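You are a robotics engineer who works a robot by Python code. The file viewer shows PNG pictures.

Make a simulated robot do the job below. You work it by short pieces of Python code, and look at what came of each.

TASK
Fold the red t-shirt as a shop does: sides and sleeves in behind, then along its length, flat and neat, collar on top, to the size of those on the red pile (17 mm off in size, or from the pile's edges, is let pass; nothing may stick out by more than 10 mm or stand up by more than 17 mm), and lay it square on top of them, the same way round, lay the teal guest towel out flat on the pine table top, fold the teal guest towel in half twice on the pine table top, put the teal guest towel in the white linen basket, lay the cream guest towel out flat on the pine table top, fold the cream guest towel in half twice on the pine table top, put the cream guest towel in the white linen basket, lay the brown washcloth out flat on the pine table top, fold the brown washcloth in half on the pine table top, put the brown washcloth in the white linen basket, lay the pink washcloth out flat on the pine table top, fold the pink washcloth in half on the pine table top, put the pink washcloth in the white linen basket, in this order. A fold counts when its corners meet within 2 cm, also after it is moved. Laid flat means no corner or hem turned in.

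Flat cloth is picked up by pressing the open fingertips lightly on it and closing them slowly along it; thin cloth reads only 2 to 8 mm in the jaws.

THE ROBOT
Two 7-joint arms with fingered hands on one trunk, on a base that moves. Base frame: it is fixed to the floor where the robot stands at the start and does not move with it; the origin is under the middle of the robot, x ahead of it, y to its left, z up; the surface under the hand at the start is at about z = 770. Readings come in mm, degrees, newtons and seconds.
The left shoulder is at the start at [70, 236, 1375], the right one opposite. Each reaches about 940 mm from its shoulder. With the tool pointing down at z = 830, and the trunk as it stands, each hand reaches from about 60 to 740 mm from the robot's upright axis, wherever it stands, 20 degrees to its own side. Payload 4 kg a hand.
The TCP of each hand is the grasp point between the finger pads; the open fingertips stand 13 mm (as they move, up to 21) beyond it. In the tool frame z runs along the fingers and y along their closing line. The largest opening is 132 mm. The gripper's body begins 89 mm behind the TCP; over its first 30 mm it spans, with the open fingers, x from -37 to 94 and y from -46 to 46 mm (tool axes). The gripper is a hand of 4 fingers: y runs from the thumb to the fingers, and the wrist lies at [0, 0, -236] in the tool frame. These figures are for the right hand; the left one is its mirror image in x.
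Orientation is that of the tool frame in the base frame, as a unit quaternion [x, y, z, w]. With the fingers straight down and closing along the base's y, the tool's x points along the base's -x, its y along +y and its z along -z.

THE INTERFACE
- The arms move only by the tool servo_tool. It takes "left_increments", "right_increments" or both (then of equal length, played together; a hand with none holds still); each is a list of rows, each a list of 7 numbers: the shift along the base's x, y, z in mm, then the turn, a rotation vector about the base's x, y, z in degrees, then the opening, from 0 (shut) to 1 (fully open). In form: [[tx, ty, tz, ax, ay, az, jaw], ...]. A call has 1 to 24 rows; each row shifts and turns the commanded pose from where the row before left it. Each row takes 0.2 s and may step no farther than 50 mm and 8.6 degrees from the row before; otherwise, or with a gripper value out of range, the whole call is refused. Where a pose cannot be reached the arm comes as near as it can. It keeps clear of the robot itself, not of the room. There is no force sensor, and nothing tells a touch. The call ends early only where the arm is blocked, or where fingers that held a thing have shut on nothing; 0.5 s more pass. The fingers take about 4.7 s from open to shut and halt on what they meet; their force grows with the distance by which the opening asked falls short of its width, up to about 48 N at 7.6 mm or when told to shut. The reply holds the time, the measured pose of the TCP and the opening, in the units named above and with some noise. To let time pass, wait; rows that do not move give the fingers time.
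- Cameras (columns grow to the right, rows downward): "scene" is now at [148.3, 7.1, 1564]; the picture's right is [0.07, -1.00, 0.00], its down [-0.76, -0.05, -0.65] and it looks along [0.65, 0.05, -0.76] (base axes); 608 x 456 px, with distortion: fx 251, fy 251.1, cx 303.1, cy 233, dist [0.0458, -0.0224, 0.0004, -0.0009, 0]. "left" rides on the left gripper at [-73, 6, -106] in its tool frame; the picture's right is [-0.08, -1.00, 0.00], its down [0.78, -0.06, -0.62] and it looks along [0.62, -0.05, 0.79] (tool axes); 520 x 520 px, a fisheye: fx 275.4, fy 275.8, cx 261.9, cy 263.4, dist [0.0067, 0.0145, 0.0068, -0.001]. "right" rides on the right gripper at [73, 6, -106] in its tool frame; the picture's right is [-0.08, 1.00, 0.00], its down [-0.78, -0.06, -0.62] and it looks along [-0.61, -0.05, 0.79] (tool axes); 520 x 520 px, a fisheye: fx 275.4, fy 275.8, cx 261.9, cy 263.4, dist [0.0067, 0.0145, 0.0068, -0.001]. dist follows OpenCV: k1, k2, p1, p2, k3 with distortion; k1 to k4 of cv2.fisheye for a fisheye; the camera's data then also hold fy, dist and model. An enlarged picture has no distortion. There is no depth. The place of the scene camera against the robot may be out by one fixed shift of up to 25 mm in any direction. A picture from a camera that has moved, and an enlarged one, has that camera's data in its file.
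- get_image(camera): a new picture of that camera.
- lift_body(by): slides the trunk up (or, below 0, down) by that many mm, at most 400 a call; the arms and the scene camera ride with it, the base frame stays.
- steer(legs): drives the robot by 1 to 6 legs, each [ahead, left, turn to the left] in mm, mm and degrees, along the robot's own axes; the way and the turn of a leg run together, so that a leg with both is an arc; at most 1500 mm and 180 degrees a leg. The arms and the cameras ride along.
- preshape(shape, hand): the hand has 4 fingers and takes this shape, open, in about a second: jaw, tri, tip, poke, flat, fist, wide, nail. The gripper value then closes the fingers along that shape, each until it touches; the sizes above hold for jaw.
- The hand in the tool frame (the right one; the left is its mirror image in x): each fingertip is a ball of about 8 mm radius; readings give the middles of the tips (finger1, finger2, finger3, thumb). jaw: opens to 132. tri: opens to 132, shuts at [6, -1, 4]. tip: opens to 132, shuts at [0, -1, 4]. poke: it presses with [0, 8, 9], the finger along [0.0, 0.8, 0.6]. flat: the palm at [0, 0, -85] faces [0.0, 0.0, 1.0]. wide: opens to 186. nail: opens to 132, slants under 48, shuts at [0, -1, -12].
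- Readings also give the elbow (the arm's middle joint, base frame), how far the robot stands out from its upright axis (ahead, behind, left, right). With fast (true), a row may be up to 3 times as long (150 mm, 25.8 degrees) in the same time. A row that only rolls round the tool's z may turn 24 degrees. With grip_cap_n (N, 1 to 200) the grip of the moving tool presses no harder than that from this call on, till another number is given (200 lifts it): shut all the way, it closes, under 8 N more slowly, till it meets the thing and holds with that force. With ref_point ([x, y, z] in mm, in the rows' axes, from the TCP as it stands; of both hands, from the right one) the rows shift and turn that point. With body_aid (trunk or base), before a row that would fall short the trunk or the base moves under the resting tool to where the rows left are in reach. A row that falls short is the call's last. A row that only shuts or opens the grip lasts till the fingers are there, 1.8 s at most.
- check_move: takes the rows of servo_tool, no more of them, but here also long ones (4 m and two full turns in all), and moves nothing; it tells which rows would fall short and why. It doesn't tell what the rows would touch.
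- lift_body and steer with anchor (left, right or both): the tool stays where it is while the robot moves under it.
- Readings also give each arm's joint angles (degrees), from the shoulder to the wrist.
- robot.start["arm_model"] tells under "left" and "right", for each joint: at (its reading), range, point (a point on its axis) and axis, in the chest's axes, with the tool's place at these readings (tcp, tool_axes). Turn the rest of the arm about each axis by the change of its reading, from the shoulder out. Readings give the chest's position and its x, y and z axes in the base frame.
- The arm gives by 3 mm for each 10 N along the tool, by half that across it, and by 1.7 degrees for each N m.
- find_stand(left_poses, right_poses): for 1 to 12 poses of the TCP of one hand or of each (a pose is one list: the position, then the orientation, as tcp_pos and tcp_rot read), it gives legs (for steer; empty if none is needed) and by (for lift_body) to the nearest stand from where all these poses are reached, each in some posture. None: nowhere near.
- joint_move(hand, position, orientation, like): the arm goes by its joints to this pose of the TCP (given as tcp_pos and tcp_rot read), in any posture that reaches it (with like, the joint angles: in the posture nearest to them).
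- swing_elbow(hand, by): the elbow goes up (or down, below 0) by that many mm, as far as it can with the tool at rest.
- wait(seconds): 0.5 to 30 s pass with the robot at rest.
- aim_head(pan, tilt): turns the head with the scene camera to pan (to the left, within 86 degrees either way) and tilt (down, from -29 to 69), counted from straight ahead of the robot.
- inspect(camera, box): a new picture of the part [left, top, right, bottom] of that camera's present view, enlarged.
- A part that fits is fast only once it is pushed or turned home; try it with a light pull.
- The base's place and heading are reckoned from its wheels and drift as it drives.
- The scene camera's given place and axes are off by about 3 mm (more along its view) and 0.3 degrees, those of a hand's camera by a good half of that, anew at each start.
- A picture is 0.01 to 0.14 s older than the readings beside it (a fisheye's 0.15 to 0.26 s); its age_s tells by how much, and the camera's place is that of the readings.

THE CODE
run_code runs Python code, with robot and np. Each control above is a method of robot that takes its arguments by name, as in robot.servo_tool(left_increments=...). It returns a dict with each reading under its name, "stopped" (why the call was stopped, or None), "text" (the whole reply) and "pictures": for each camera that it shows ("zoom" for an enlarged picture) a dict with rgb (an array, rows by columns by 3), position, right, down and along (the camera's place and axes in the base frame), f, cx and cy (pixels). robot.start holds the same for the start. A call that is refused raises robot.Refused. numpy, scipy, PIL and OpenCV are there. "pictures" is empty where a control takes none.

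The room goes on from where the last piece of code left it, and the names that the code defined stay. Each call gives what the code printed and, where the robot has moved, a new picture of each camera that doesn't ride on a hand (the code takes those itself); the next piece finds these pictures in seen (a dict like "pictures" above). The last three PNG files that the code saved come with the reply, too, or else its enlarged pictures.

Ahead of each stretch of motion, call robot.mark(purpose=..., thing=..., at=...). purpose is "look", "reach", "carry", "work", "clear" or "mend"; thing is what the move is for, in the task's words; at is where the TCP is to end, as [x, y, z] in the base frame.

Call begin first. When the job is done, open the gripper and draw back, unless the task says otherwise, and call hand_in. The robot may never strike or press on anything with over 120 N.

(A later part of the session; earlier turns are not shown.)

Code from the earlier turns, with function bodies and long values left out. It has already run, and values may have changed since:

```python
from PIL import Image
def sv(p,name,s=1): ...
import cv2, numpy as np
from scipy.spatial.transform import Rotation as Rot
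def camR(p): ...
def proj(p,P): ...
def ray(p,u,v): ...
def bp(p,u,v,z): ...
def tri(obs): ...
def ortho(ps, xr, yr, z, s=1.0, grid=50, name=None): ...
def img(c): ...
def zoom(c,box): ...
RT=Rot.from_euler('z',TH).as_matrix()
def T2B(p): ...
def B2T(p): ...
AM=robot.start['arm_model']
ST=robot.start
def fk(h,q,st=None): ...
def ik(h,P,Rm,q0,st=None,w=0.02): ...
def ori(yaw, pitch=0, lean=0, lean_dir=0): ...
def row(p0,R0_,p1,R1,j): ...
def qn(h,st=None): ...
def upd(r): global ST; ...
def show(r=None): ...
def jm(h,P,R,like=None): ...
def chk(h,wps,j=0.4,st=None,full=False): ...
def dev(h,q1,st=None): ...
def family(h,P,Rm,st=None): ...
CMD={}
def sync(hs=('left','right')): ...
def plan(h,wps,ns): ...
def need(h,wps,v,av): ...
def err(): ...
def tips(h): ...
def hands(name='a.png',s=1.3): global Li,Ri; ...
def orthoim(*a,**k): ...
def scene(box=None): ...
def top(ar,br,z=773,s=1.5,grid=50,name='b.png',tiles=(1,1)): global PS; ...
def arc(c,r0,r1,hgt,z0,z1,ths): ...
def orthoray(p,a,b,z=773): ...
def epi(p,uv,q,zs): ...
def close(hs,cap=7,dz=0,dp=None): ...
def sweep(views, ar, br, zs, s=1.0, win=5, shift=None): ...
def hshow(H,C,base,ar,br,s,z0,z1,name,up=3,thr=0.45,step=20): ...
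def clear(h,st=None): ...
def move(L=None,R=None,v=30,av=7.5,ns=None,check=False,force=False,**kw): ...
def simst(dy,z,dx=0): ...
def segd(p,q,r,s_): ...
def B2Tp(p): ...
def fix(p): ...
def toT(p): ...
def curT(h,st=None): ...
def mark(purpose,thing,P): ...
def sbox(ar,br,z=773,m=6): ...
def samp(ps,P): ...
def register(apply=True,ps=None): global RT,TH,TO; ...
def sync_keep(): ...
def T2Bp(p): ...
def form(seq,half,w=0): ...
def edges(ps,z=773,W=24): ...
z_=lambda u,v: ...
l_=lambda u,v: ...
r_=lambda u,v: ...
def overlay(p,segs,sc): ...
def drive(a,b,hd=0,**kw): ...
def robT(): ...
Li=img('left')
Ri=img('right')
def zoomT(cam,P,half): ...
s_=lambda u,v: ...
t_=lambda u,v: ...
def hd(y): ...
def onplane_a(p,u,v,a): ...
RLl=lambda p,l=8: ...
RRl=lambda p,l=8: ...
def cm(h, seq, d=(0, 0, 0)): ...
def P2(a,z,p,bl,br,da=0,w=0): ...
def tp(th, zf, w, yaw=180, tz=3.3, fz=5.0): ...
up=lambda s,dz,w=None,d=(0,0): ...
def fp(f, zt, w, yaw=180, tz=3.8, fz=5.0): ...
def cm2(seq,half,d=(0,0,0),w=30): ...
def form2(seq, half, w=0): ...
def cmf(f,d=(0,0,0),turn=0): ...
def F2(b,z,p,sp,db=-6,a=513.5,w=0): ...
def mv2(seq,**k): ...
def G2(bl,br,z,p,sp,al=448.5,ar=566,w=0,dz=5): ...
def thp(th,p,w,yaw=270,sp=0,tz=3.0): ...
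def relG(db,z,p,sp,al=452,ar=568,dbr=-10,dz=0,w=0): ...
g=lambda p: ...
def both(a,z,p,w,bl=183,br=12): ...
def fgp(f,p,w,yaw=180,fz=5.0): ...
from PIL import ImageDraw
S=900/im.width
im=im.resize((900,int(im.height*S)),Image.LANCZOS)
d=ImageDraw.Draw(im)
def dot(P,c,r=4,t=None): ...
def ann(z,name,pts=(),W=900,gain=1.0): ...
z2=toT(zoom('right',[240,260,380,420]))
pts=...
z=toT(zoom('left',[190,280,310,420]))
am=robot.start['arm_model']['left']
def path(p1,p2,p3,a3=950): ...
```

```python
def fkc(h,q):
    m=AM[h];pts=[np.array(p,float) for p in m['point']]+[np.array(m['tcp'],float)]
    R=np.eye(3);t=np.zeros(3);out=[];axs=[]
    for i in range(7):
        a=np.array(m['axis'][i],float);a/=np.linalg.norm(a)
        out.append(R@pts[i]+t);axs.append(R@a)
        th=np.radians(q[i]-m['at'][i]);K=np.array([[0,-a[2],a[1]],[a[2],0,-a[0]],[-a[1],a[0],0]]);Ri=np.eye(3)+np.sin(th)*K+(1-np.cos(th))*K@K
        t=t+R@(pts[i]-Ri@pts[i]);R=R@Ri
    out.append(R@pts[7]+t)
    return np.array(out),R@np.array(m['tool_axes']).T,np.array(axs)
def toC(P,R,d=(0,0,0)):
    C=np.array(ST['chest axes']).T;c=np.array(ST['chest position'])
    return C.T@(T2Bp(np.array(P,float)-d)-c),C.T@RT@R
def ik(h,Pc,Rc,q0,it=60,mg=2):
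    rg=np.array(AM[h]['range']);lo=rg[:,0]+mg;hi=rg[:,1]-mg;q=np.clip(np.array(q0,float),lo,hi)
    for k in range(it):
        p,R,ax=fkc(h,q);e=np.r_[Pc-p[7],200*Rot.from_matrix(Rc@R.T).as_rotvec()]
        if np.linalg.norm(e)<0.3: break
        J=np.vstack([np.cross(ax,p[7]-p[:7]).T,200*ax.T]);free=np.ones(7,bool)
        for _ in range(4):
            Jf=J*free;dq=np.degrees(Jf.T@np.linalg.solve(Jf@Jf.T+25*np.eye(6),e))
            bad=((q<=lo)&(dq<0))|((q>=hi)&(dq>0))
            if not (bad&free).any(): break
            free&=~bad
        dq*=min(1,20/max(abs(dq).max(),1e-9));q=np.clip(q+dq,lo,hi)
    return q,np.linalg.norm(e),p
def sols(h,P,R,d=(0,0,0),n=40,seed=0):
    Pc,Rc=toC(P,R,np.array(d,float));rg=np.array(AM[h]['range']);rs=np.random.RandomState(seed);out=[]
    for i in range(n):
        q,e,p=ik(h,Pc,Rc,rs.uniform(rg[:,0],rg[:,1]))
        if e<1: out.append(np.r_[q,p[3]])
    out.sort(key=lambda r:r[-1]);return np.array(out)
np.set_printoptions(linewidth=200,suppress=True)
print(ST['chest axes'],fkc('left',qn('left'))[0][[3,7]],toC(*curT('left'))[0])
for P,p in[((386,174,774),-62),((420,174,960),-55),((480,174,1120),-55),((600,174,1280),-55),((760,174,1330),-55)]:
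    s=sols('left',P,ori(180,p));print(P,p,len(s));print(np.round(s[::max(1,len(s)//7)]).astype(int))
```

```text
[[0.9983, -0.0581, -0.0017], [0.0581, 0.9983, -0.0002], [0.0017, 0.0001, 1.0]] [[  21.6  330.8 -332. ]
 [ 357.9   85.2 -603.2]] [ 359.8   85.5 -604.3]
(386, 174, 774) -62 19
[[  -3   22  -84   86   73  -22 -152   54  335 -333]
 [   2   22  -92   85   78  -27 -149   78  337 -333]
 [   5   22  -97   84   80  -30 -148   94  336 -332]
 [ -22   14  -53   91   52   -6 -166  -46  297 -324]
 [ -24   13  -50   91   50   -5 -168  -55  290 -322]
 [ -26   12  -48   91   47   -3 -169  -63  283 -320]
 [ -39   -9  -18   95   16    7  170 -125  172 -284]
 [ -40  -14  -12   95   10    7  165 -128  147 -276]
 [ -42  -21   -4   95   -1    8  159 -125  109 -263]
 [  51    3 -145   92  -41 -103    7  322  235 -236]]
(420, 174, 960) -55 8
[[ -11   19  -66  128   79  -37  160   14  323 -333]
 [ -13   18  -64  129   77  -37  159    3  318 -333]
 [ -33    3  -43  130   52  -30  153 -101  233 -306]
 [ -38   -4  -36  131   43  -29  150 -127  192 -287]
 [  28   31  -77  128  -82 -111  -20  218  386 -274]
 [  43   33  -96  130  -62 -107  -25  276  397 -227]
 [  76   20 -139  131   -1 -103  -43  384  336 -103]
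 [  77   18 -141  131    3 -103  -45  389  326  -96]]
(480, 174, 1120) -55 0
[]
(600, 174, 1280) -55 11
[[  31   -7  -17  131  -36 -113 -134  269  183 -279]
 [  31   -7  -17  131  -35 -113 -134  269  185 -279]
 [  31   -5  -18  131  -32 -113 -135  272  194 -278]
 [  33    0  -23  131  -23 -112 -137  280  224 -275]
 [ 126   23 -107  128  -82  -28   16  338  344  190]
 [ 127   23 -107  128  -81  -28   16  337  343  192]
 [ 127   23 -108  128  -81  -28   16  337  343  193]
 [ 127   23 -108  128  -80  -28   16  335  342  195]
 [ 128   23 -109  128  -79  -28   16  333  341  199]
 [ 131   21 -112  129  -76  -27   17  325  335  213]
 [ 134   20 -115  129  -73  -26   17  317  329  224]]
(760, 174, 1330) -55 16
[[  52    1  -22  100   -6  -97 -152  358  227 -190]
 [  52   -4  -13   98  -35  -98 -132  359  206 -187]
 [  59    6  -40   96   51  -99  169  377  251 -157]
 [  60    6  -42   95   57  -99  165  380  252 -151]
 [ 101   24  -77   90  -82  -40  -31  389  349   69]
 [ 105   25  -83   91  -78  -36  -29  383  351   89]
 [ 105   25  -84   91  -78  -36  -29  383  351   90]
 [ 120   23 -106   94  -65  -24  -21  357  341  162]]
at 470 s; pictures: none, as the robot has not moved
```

```python
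def pth(seq,bl=174,br=9):
    return dict(L=[(np.array([a,bl,z]),ori(180,p),0) for a,z,p in seq],R=[(np.array([a,br,z]),ori(180,p),0) for a,z,p in seq])
for P,p in[((420,174,860),-50),((420,174,860),-30),((500,174,930),-50),((500,174,930),-25),((600,174,950),-50),((680,174,1000),-50),((680,174,1150),-50),((690,174,1320),-50)]:
    s=sols('left',P,ori(180,p),n=50);print(P,p,len(s));print(np.round(s[::max(1,len(s)//6)]).astype(int))
for p1,p2,p3 in[(-55,-50,-50),(-45,-35,-45),(-30,-20,-45),(-62,-62,-62)]:
    print(p1,p2,p3,cmf(pth([(385,800,-58),(410,860,p1),(480,925,p1),(600,950,p2),(680,1000,p2),(690,1150,p3),(700,1320,p3),(880,1330,p3)])))
```

```text
(420, 174, 860) -50 19
[[   9   28  -89  111   81  -49 -170  118  369 -317]
 [   9   28  -89  111   82  -49 -170  120  369 -317]
 [  10   28  -89  111   82  -49 -170  121  369 -317]
 [  10   28  -89  111   82  -50 -170  122  369 -317]
 [ -36   -5  -28  116   32  -26  161 -115  188 -294]
 [  48   22 -109  111  -82  -99   10  309  336 -229]
 [  67   18 -138  117  -17  -92  -28  369  321 -150]]
(420, 174, 860) -30 23
[[ -11   10  -50  116   72  -64  156   24  272 -344]
 [  13   28  -79  116   71  -77 -170  143  372 -311]
 [  13   28  -79  116   71  -78 -170  144  373 -310]
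 [  13   29  -80  116   70  -78 -168  146  375 -309]
 [ -28  -21  -24  118   53  -50  130  -59  100 -296]
 [  22   38  -82  120   19  -81 -115  181  425 -268]
 [  27   37  -74  119  -39  -81  -64  207  420 -260]
 [  38   32  -82  116  -71  -77  -26  261  392 -243]]
(500, 174, 930) -50 12
[[  -8   13  -50  118   61  -49  166   40  287 -343]
 [  -2   18  -57  118   67  -52  170   72  315 -339]
 [  58   26 -101  116  -82  -86    2  341  358 -175]
 [  68   20 -141  116   81  -86 -124  366  337 -146]
 [  67   32 -117  121  -24  -85  -43  347  394 -133]
 [  69   32 -123  121   -3  -85  -59  350  395 -124]]
(500, 174, 930) -25 17
[[   2    2  -16  115  -62  -95 -102  107  237 -346]
 [   2   -5  -10  114  -79  -98  -94  111  201 -344]
 [   2   13  -29  118  -22  -93 -126  107  296 -341]
 [   4   16  -35  119   -5  -92 -137  114  313 -336]
 [   6   19  -42  119   12  -92 -147  126  326 -331]
 [  73   27 -101  114  -77  -46   -4  376  363  -98]
 [  75   26 -103  114  -75  -45   -4  379  361  -91]
 [  83   23 -113  115  -69  -42    0  393  346  -52]
 [  93   17 -126  116  -59  -37    5  406  314    0]]
(600, 174, 950) -50 25
[[   2    6  -39  108   48  -56  170  104  252 -346]
 [  -9  -21  -17  109   37  -45  143   48  102 -322]
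 [  13   20  -55  108   48  -63 -170  162  330 -321]
 [  19   25  -62  109   46  -66 -160  186  356 -304]
 [  38   35  -82  110   25  -72 -121  256  409 -235]
 [  60   36  -99  110  -19  -73  -65  325  412 -151]
 [  84   22 -123  108  -47  -65  -14  395  340  -51]]
(680, 174, 1000) -50 28
[[  13   -2  -31  101   43  -61  165  170  210 -332]
 [  14    1  -33  101   42  -63  170  176  227 -331]
 [   8  -18  -17  101   44  -53  143  144  118 -319]
 [  19   12  -42  102   33  -68 -169  202  289 -316]
 [  23   19  -48  102   23  -70 -152  220  326 -299]
 [  31   26  -55  103    5  -71 -126  249  365 -267]
 [  64   32  -86  101  -39  -65  -57  346  394 -135]]
(680, 174, 1150) -50 25
[[  30   11  -27  113  -24  -91 -127  263  285 -283]
 [  32    1  -14  109  -72  -94  -94  277  232 -277]
 [  34   16  -43  113   25  -91 -160  276  311 -268]
 [  44   17  -58  109   70  -94  170  314  312 -233]
 [  48   17  -63  107   81  -96  163  327  313 -218]
 [  90   28  -90  108  -78  -49  -15  387  371    2]
 [ 108   23 -114  110  -64  -39   -6  383  347   94]]
(690, 174, 1320) -50 17
[[  46   -7  -14  111  -23 -110 -144  336  186 -215]
 [  46  -16   -3  109  -47 -113 -133  329  136 -206]
 [  46  -16   -3  109  -47 -113 -133  329  136 -206]
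 [  54    9  -37  110   28 -111 -170  362  271 -182]
 [ 116   26  -94  104  -81  -25  -13  360  360  141]
 [ 118   26  -96  105  -80  -23  -12  356  359  149]
 [ 119   26  -98  105  -79  -23  -12  354  358  155]
 [ 124   25 -105  106  -73  -19  -10  341  353  179]
 [ 129   24 -111  106  -69  -17   -8  331  347  198]]
-55 -50 -50 left  row 3 (row 3: joint 5, 7 at its end (1 is at the shoulder); short by 48.0 mm an
-45 -35 -45 left  row 3 (row 3: joint 5, 7 at its end (1 is at the shoulder); short by 84.0 mm an
-30 -20 -45 ok
-62 -62 -62 left  row 3 (row 3: joint 5, 7 at its end (1 is at the shoulder); short by 12.0 mm an
at 470 s; pictures: scene
```

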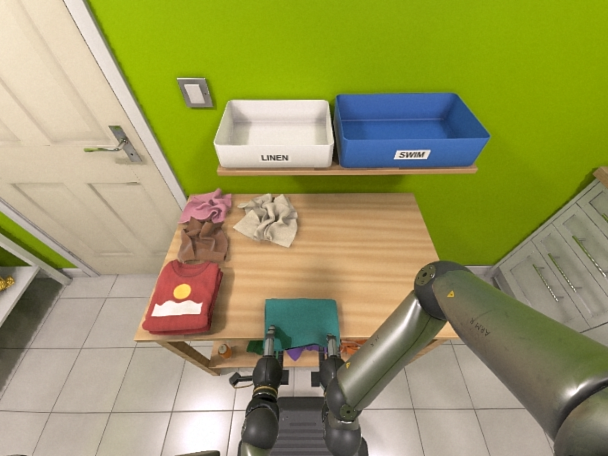

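```python
mark('reach','teal guest towel',(372,174,780))
seq=[fgp((379,174,741),-62,52),fgp((376.5,174,749),-62,47),fgp((372,174,756),-61,42),fgp((366,174,762),-60,37),fgp((363,174,765),-60,32)]
move(L=seq,ns=[2,2,2,2,2])
print(tips('left'))
z=toT(zoom('left',[150,150,390,390]));ann(z,'a.png',[(P,'yellow',None) for P in tips('left')],850,1.4)
z2=toT(zoom('right',[240,260,380,420]));ann(z2,'b.png',[(P,'yellow',None) for P in tips('left')],750,1.6)
```

```text
left T [369.8 174.6 790.2] err [-0.9  0.6  1.9] ang 0.2 w 32.6 q [-11, 22, -75, 94, 69, -19, -160]
right T [370.7   8.9 788.7] err [-0.3  0.9  2. ] ang 0.2 w 14.8 q [54, 5, -145, 100, -32, -102, -4]
[[361.9 198.1 766. ]
 [361.8 174.5 765.5]
 [362.4 150.9 766.7]
 [384.  175.1 810.4]]
at 472 s; pictures: scene, a.png, b.png
```

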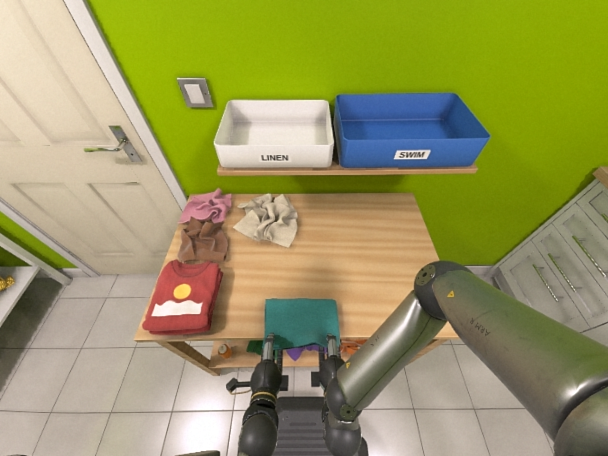

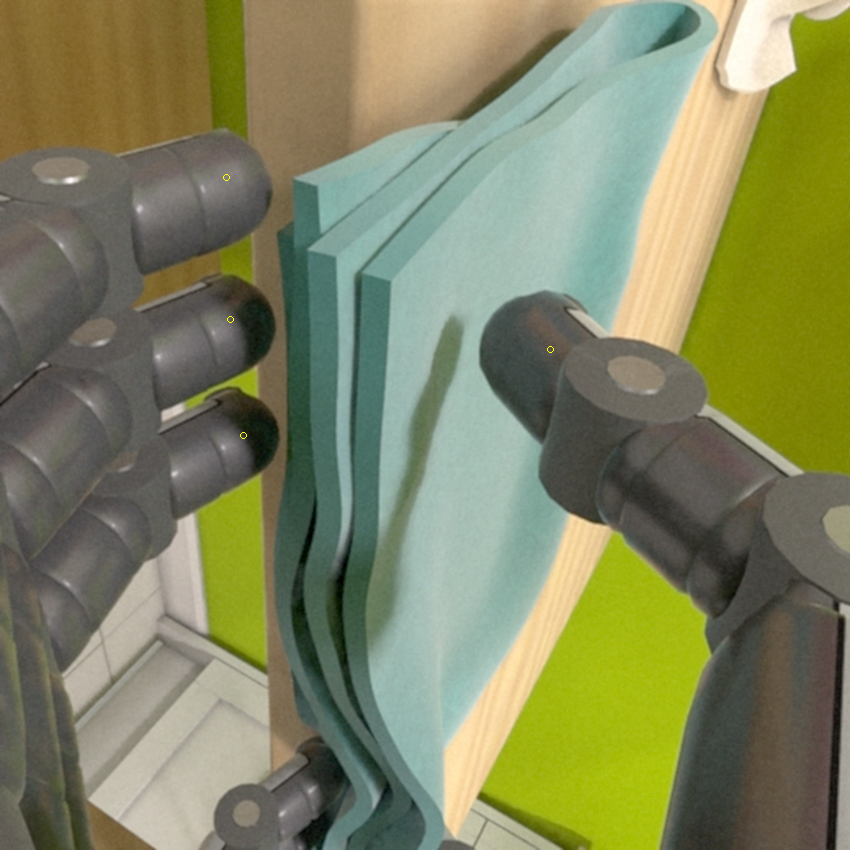

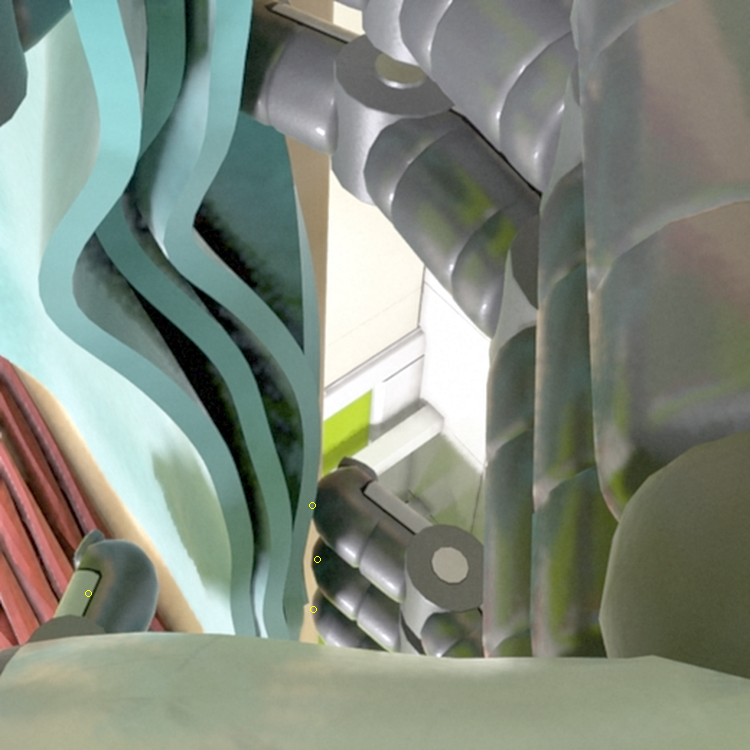

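```python
move(L=[fgp((370,174,764),-60,30)],ns=[2])
tgt=fgp((371,174,765),-60,13)[0]
close(['left'],dp={'left':tgt-CMD['left'][0]})
t=np.array(ST['left_fingertips']);print('gap',t[1,1]-t[3,1]-16,tips('left'))
z=toT(zoom('left',[150,150,390,390]));ann(z,'a.png',[],850,1.4)
```

```text
left T [376.4 175.1 788.3] err [-0.8  1.1  1.9] ang 0.1 w 30.0 q [-10, 22, -75, 94, 68, -20, -160]
right T [370.8   8.9 788.7] err [-0.2  0.9  2. ] ang 0.2 w 14.8 q [54, 5, -145, 100, -32, -102, -4]
left T [373.1 174.9 781.6] err [-0.8  0.9  1.5] ang 0.2 w 5.9 q [-11, 22, -75, 92, 68, -19, -159]
right T [370.7   8.9 788.7] err [-0.3  0.9  2. ] ang 0.2 w 14.8 q [54, 5, -145, 100, -32, -102, -4]
left w 2.2 [[-22.8, 3.3, 4.9], [0.5, 7.0, 5.8], [23.0, 1.6, 6.5], [0.5, -19.5, 5.0]]
gap 10.5 [[375.8 197.8 776.4]
 [374.7 174.5 772.7]
 [378.  152.  777.1]
 [387.3 174.5 796. ]]
at 475 s; pictures: scene, a.png
```

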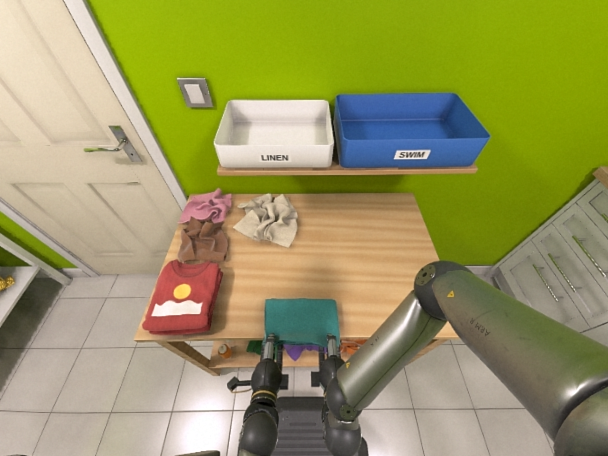

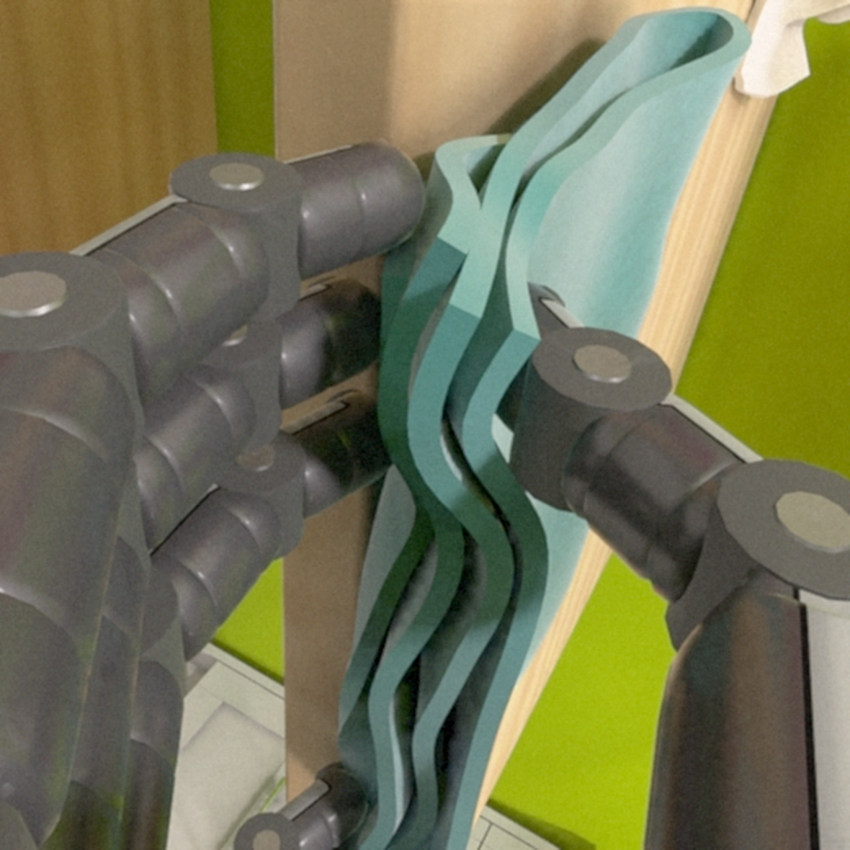

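```python
print(cmf(pth([(400,900,-52),(440,935,-45),(520,950,-40),(620,970,-35),(660,1020,-35)]),d=(0,0,78)))
print(cmf(pth([(400,900,-45),(440,935,-30),(520,950,-25),(620,970,-25),(660,1020,-35)]),d=(0,0,78)))
print(cmf(pth([(400,900,-58),(440,935,-58),(520,950,-58),(620,970,-50),(660,1020,-45)]),d=(0,0,78)))
```

```text
ok
ok
ok
at 475 s; pictures: scene
```

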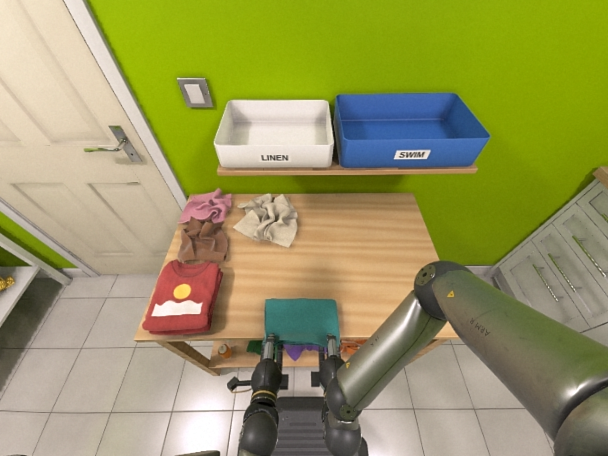

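```python
mark('carry','teal guest towel',(865,158,1152))
move(**pth([(388,812,-56)]),v=15)
upd(robot.lift_body(by=78));sync_keep()
move(**pth([(420,925,-48),(470,950,-42),(560,975,-38),(630,1010,-38)]),v=28)
hands('a.png');show()
```

```text
left T [387.2 174.4 813.5] err [-0.8  0.4  1.5] ang 0.4 w 1.1 q [-10, 24, -73, 102, 68, -27, -166]
right T [387.9   9.6 813.9] err [-0.1  0.6  1.9] ang 0.2 w 14.8 q [58, 9, -141, 106, -33, -100, -7]
left T [ 630.2  173.5 1010.6] err [ 0.2 -0.5  0.6] ang 0.3 w 1.1 q [16, 17, -42, 103, 12, -76, -146]
right T [ 629.6    8.2 1010.9] err [-0.4 -0.8  0.9] ang 0.3 w 10.7 q [68, 28, -96, 99, -54, -55, -36]
t 481.4 stopped None base [31.4, 90.7, -3.1] chest [34.9, 90.5, 1456.4]
left T [ 630.2  173.5 1010.6] y [-0.79, -0.0, -0.62] z [0.62, 0.0, -0.79] w 1.1 q [16.5, 17.0, -42.5, 103.0, 12.3, -75.6, -146.4] elb [ 215.9  408.2 1139.1]
right T [ 629.6    8.2 1010.9] y [-0.79, 0.0, -0.61] z [0.61, 0.0, -0.79] w 10.7 q [68.4, 28.2, -95.5, 99.1, -54.0, -55.2, -36.0] elb [ 390.3 -281.7 1336.1]
at 483 s; pictures: scene, a.png
```

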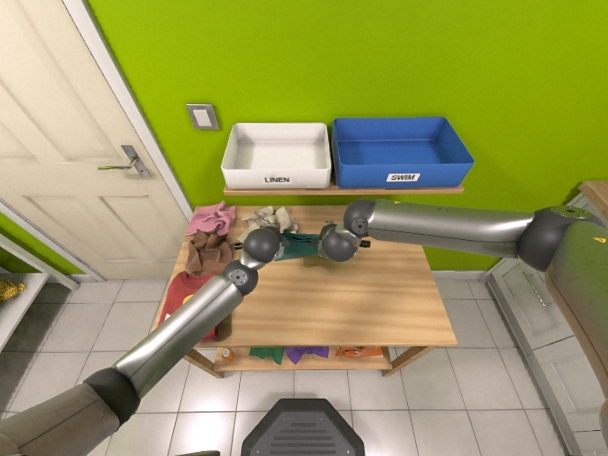

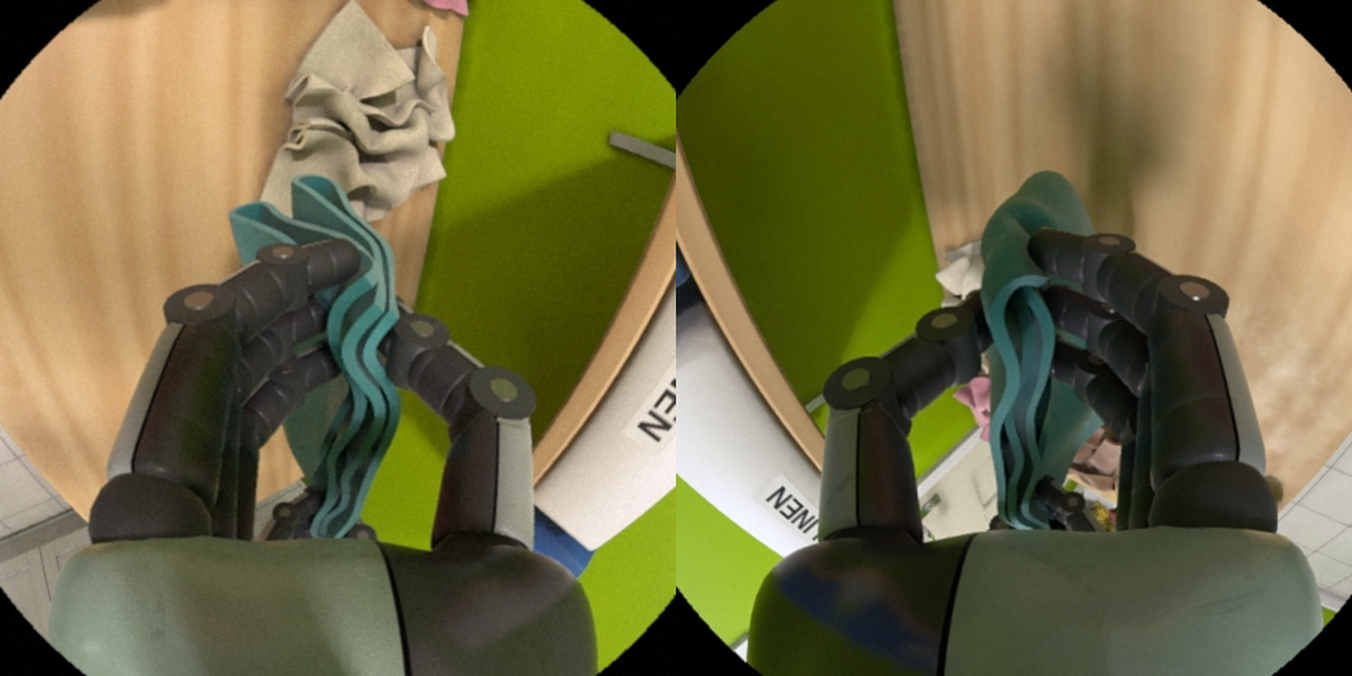

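```python
for h in('left','right'):
    t=np.array(ST[h+'_fingertips']);print(h,'gap',t[1,1]-t[3,1]-16)
z=toT(zoom('left',[150,110,380,420]));ann(z,'a.png',[],750,1.4)
z=toT(zoom('right',[190,120,400,420]));ann(z,'b.png',[],700,1.5)
z=scene([235,205,375,290]);ann(z,'c.png',[],900,1.3)
```

```text
left gap 10.7
right gap 10.600000000000001
at 484 s; pictures: a.png, b.png, c.png
```

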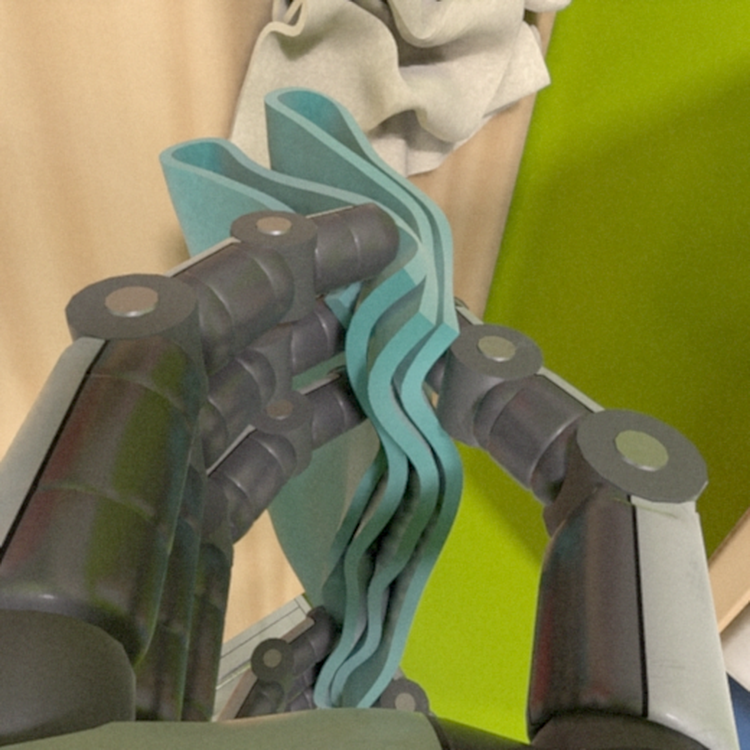

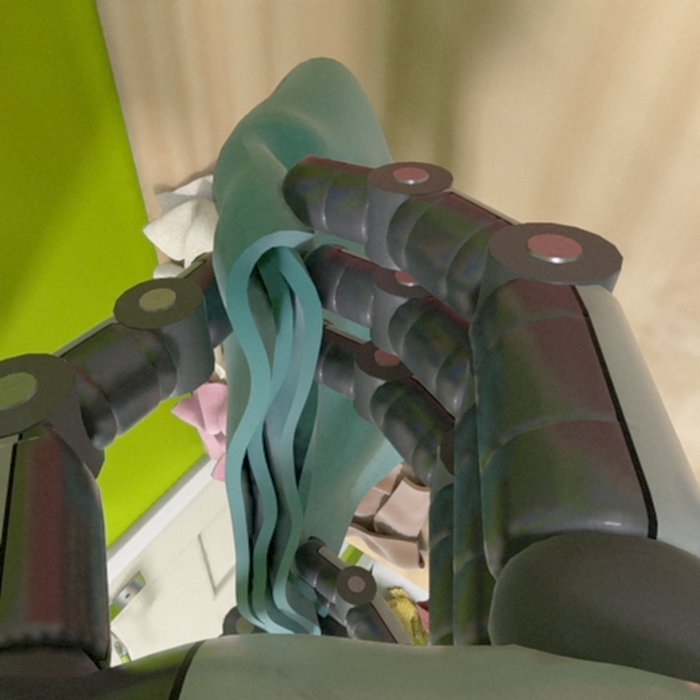

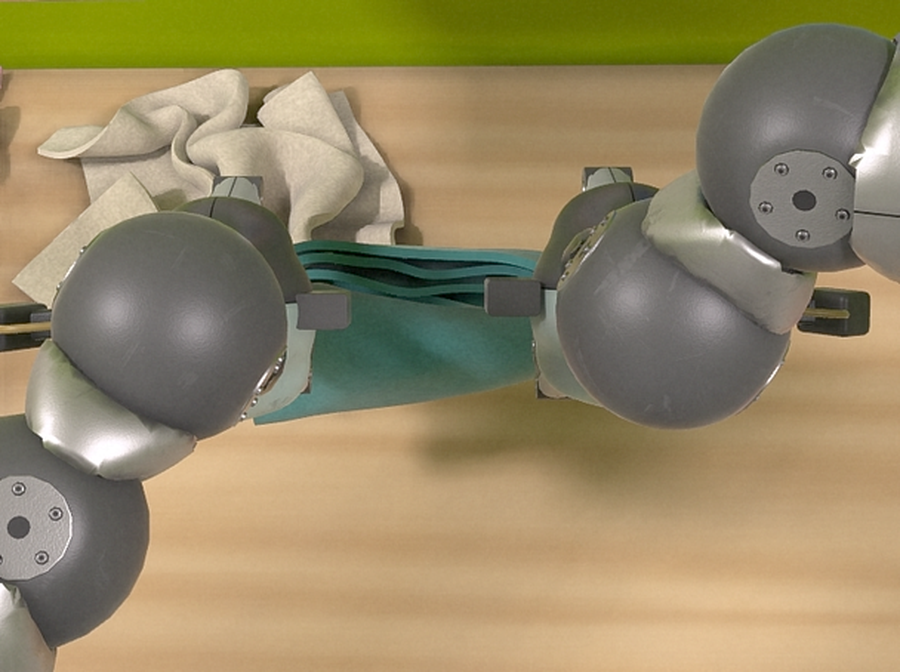

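```python
zl=toT(zoom('left',[225,170,315,290]));S=ann(zl,'a.png',[],750,1.5);print(S)
zr=toT(zoom('right',[255,320,345,410]));ann(zr,'b.png',[],750,1.7)
zs=scene([268,222,330,266]);ann(zs,'c.png',[],900,1.6)
```

```text
1.4423076923076923
at 484 s; pictures: a.png, b.png, c.png
```

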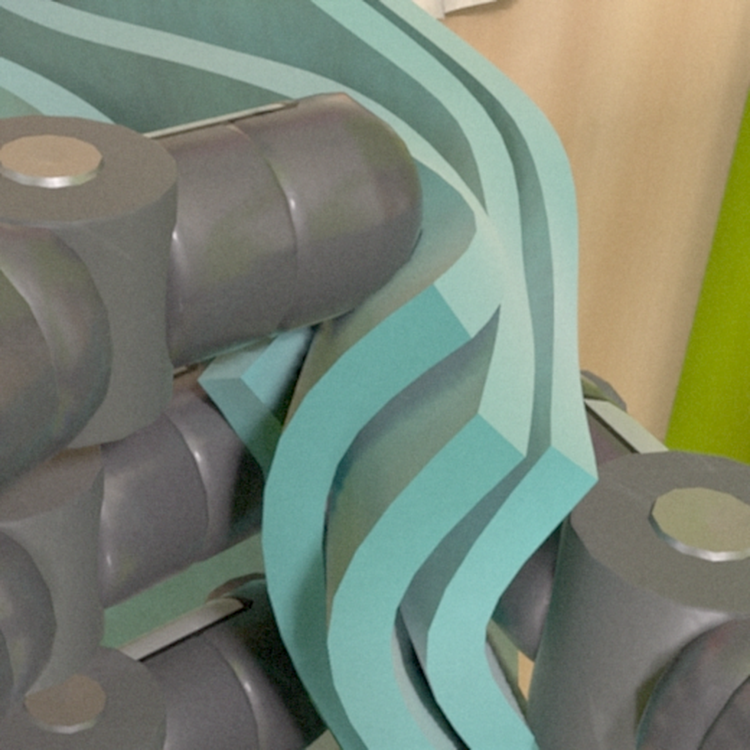

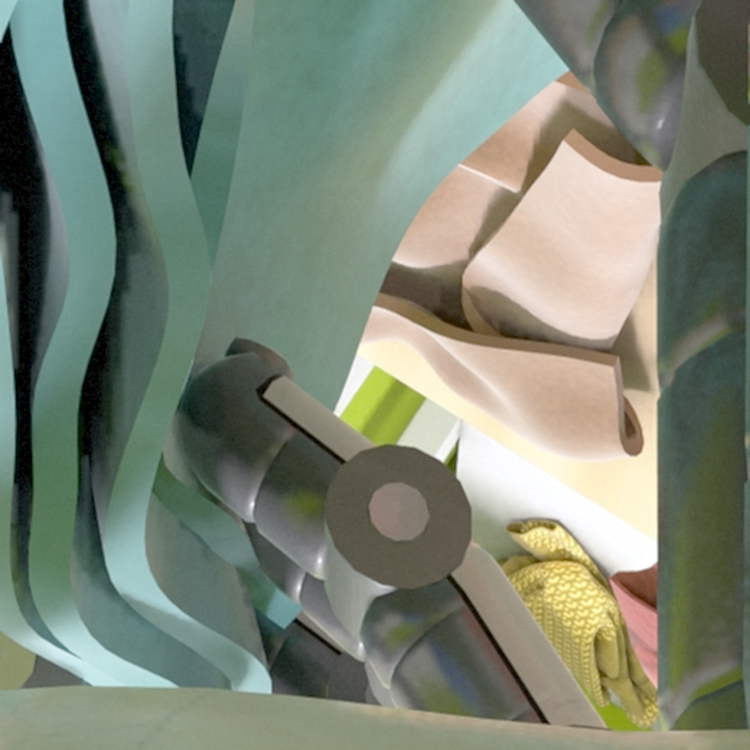

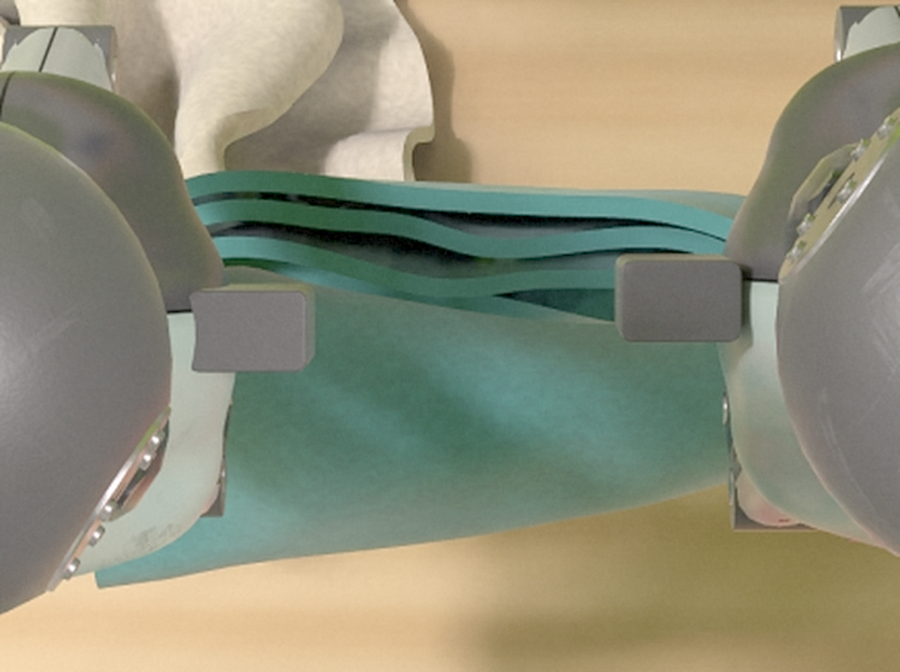

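```python
S=1.4423
X,r=tri([(zl,220/S,380/S),(zr,290/S,618/S)]);p,R=curT('left');print('L1a',X,r,'tool',R.T@(X-p))
cam=np.array(zl['position'])
for n,uv in dict(L1a=(220,380),L2a=(455,312),L2b=(502,435),L1b=(575,462)).items():
    d=R.T@ray(zl,uv[0]/S,uv[1]/S);o=R.T@(cam-p)
    print(n,[np.round(o+d*(x-o[0])/d[0],1).tolist() for x in(-15,-20,-25,-30)])
print(ST['left_fingertips'])
```

```text
L1a [ 621.8  182.4 1002.6] [2.8 2.8] tool [-8.9 11.5  1.1]
L1a [[-15.0, 8.5, -8.8], [-20.0, 8.3, -17.2], [-25.0, 8.0, -25.5], [-30.0, 7.8, -33.8]]
L2a [[-15.0, -8.3, 3.1], [-20.0, -7.1, -6.3], [-25.0, -5.8, -15.6], [-30.0, -4.6, -25.0]]
L2b [[-15.0, -10.4, -13.4], [-20.0, -9.0, -21.4], [-25.0, -7.6, -29.3], [-30.0, -6.2, -37.2]]
L1b [[-15.0, -14.9, -16.1], [-20.0, -13.1, -23.8], [-25.0, -11.3, -31.5], [-30.0, -9.5, -39.2]]
[[-23.2, 1.6, 4.2], [-0.1, 7.8, 5.6], [23.0, 1.6, 6.5], [0.9, -18.9, 3.7]]
at 484 s; pictures: none, as the robot has not moved
```

```python
zl2=toT(zoom('left',[150,110,380,420]));S2=750/zl2['rgb'].shape[1]
zs_S=900/zs['rgb'].shape[1]
X,r=tri([(zl2,163/S2,158/S2),(zs,98/zs_S,585/zs_S)]);print('a-pair corner',X,r)
for n,uv in dict(aL=(163,158),aB=(190,140),aR=(235,148),bL=(267,98),bB=(295,88),bR=(345,110)).items():
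    d=ray(zl2,uv[0]/S2,uv[1]/S2);o=np.array(zl2['position'])
    print(n,[np.round(o+d*(b-o[1])/d[1],0).tolist() for b in(190,200,205)], np.round(bp(zl2,uv[0]/S2,uv[1]/S2,875)))
print(bp(zs,98/zs_S,585/zs_S,875),bp(zs,733/zs_S,490/zs_S,880))
zb=scene([215,112,345,200]);ann(zb,'c.png',[((a,b,z),'red',f'{a},{b}') for a,b,z in[(770,0,1168),(770,318,1168),(1017,0,1168),(1017,318,1168),(1010,10,1097),(1010,308,1097)]],1000,1.0)
```

```text
a-pair corner [630.7 178.8 886.1] [2.9 2.9]
aL [[620.0, 190.0, 924.0], [609.0, 200.0, 953.0], [604.0, 205.0, 968.0]] [637. 173. 875.]
aB [[634.0, 190.0, 911.0], [621.0, 200.0, 942.0], [614.0, 205.0, 958.0]] [649. 179. 875.]
aR [[643.0, 190.0, 923.0], [629.0, 200.0, 953.0], [621.0, 205.0, 968.0]] [668. 174. 875.]
bL [[686.0, 190.0, 870.0], [664.0, 200.0, 909.0], [653.0, 205.0, 928.0]] [683. 191. 875.]
bB [[707.0, 190.0, 857.0], [681.0, 200.0, 898.0], [668.0, 205.0, 919.0]] [696. 194. 875.]
bR [[706.0, 190.0, 896.0], [681.0, 200.0, 931.0], [668.0, 205.0, 948.0]] [723. 184. 875.]
[634.5 181.3 875. ] [657.8  27.5 880. ]
at 484 s; pictures: c.png
```

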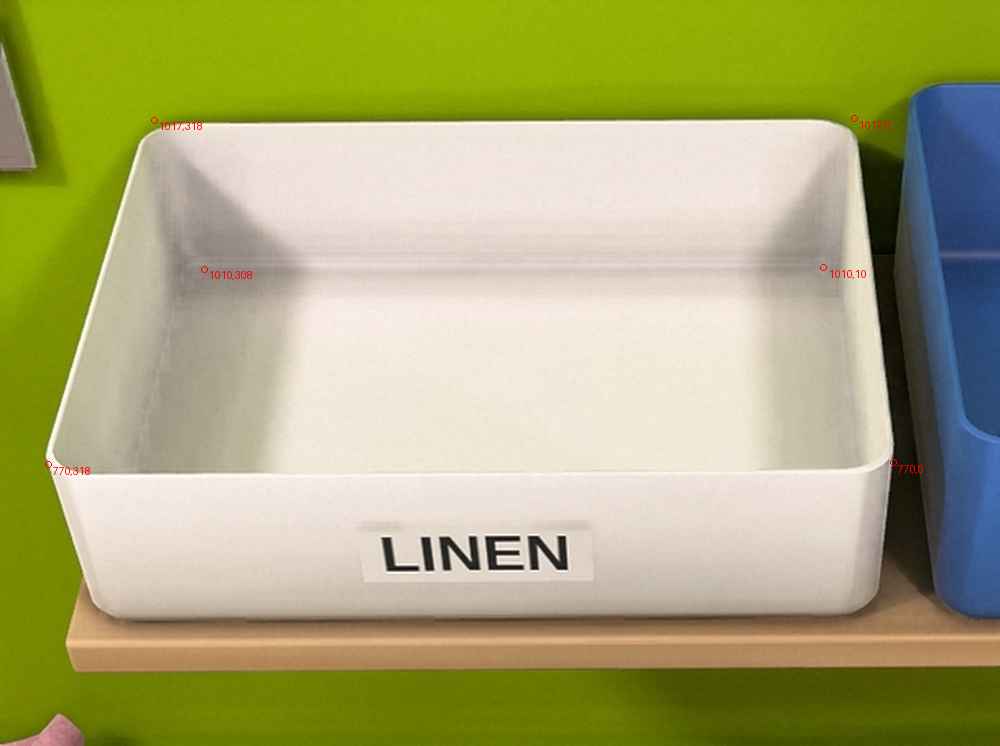

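```python
print({k:v for k,v in ST.items() if 'stand' in k or 'out' in k})
def pb(seq,bl=241,br=76,w=0):
    return dict(L=[(np.array([a,bl,z]),ori(180,p),w) for a,z,p in seq],R=[(np.array([a,br,z]),ori(180,p),w) for a,z,p in seq])
seqB=[(635,1150,-45),(640,1290,-52),(700,1325,-55),(880,1320,-55),(918,1270,-52),(922,1232,-50),(903,1190,-46),(882,1150,-40),(872,1127,-36)]
for da in(0,20,35):
    print(da,cmf(pb(seqB),d=(da,67,0)))
```

```text
{"left joints allow a turn about the tool's z of": [170.0, -110.0], "right joints allow a turn about the tool's z of": [350.0, -170.0], 'stands out': [630.0, 290.0, 390.0, 440.0]}
0 ok
20 ok
35 ok
at 484 s; pictures: scene
```

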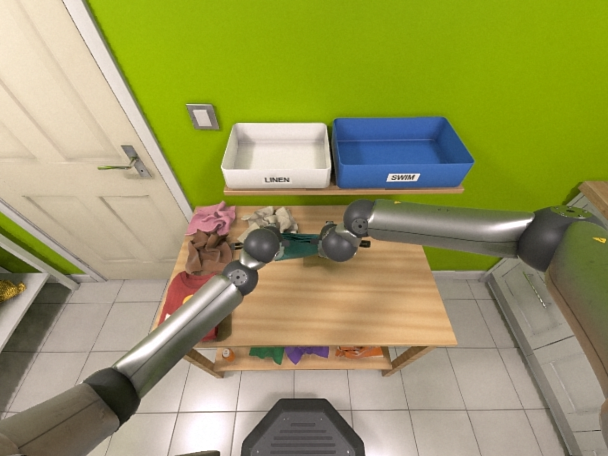

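```python
r0=cmf(pb(seqB));print('no base move:',r0)
if r0!='ok': drive(36,158)
move(**pb(seqB[:5]),v=[32,32,28,32,20])
print(clear('left').round(),clear('right').round());show()
hands('a.png')
zb=scene([205,90,365,210]);ann(zb,'c.png',[],900,1.0)
```

```text
no base move: ok
left T [ 919.2  241.  1270.6] err [1.2 0.  0.6] ang 0.4 w 1.1 q [57, 5, -19, 62, -14, -64, -148]
right T [ 919.2   76.1 1271.2] err [1.2 0.1 1.2] ang 0.2 w 9.6 q [100, -6, -118, 38, -44, -10, -41]
[309. 188. 193. 160. 271. 227. 196.] [393. 264. 194. 161. 361. 320. 285.]
t 489.0 stopped None base [31.4, 90.7, -3.1] chest [37.2, 91.1, 1457.0]
left T [ 919.2  241.  1270.6] y [-0.61, -0.0, -0.79] z [0.79, -0.0, -0.61] w 1.1 q [57.4, 4.7, -19.3, 61.9, -13.5, -64.4, -148.3] elb [ 405.3  344.2 1296. ]
right T [ 919.2   76.1 1271.2] y [-0.61, -0.0, -0.79] z [0.79, 0.0, -0.61] w 9.6 q [99.9, -5.6, -117.6, 37.5, -43.8, -10.4, -41.1] elb [ 435.2  -84.2 1502.1]
at 490 s; pictures: scene, a.png, c.png
```

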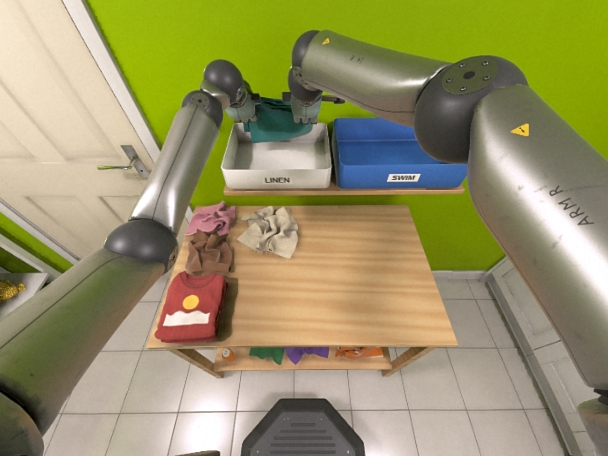

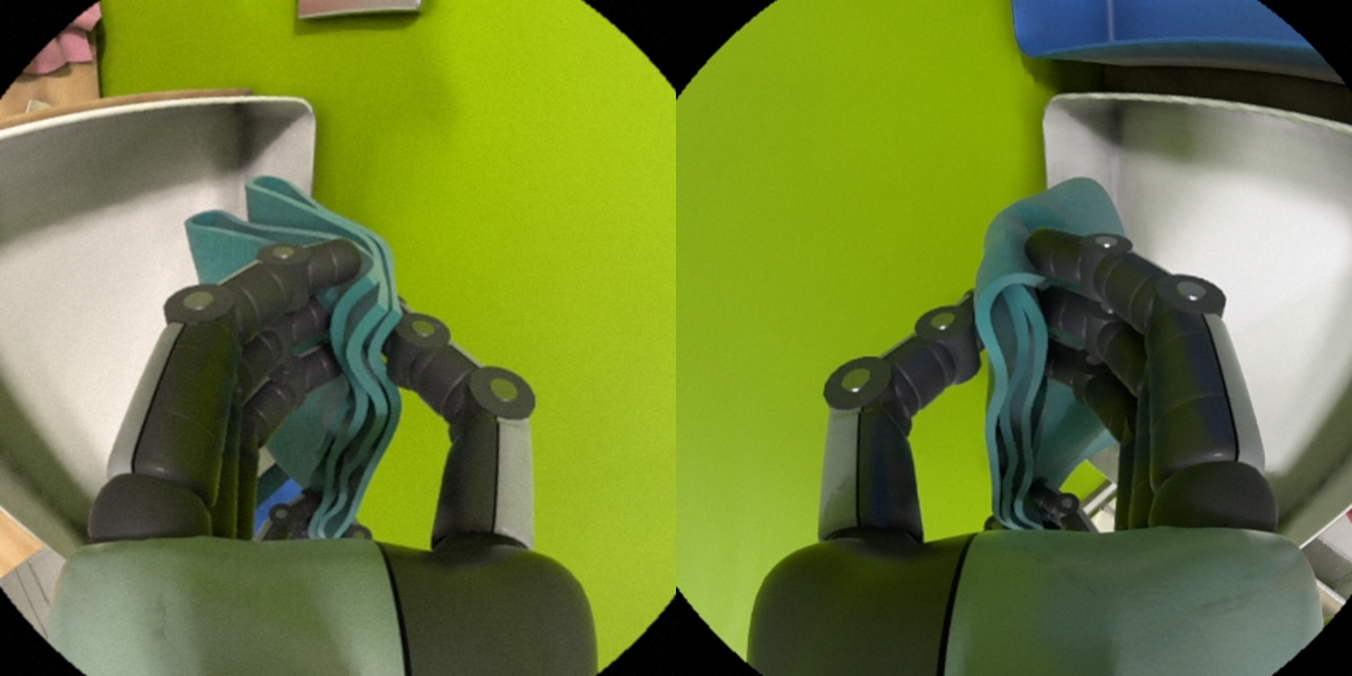

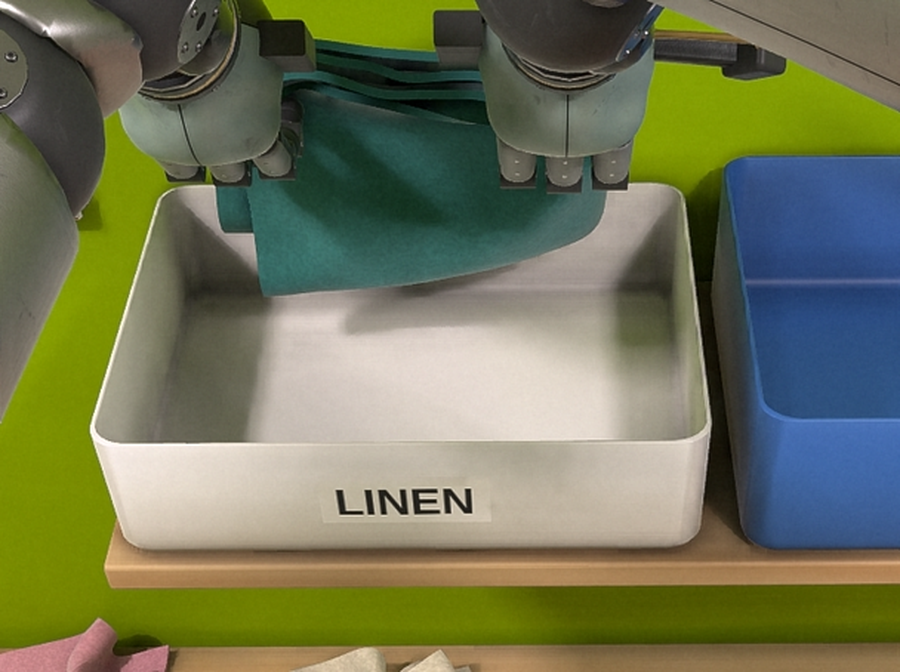

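```python
Sb=900/zb['rgb'].shape[1];Lt=toT(Li);Rt=toT(Ri)
print(tri([(Lt,186/1.3,218/1.3),(zb,262/Sb,294/Sb)]))
print(tri([(Lt,246/1.3,183/1.3),(zb,220/Sb,231/Sb)]))
print(tri([(Rt,(1092-676)/1.3,180/1.3),(zb,597/Sb,230/Sb)]))
# basket back corners
print('back-left rim',tri([(Lt,310/1.3,100/1.3),(zb,163/Sb,187/Sb)]))
print('back-right rim',tri([(Rt,(1047-676)/1.3,98/1.3),(zb,682/Sb,186/Sb)]))
print('floor back-left',tri([(Lt,243/1.3,135/1.3),(zb,185/Sb,290/Sb)]))
```

```text
(array([ 928.7,  251.3, 1149.3]), array([2., 2.]))
(array([ 948.5,  272.8, 1179.2]), array([3.3, 3.3]))
(array([ 986.6,   53.7, 1154.6]), array([0.6, 0.6]))
back-left rim (array([ 999. ,  315.7, 1176.7]), array([1.7, 1.7]))
back-right rim (array([1010.2,    0.5, 1169.3]), array([0.1, 0.1]))
floor back-left (array([ 976.1,  300.3, 1130.7]), array([13., 13.]))
at 490 s; pictures: none, as the robot has not moved
```

```python
seqC=[(938,1250,-52),(942,1220,-52),(915,1204,-50),(885,1182,-44),(866,1156,-35),(861,1130,-30)]
r0=cmf(pb(seqC));print(r0)
if r0=='ok':
    move(**pb(seqC),v=14)
    hands('a.png')
    zb=scene([205,100,365,220]);ann(zb,'c.png',[],900,1.0)
```

```text
ok
left T [ 862.7  240.5 1130.1] err [ 1.7 -0.5  0.1] ang 0.5 w 1.1 q [55, 2, -14, 51, -25, -74, -143]
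right T [ 863.3   76.6 1130.7] err [2.3 0.6 0.7] ang 0.2 w 9.6 q [69, -9, -31, 28, -28, -63, -125]
at 496 s; pictures: scene, a.png, c.png
```

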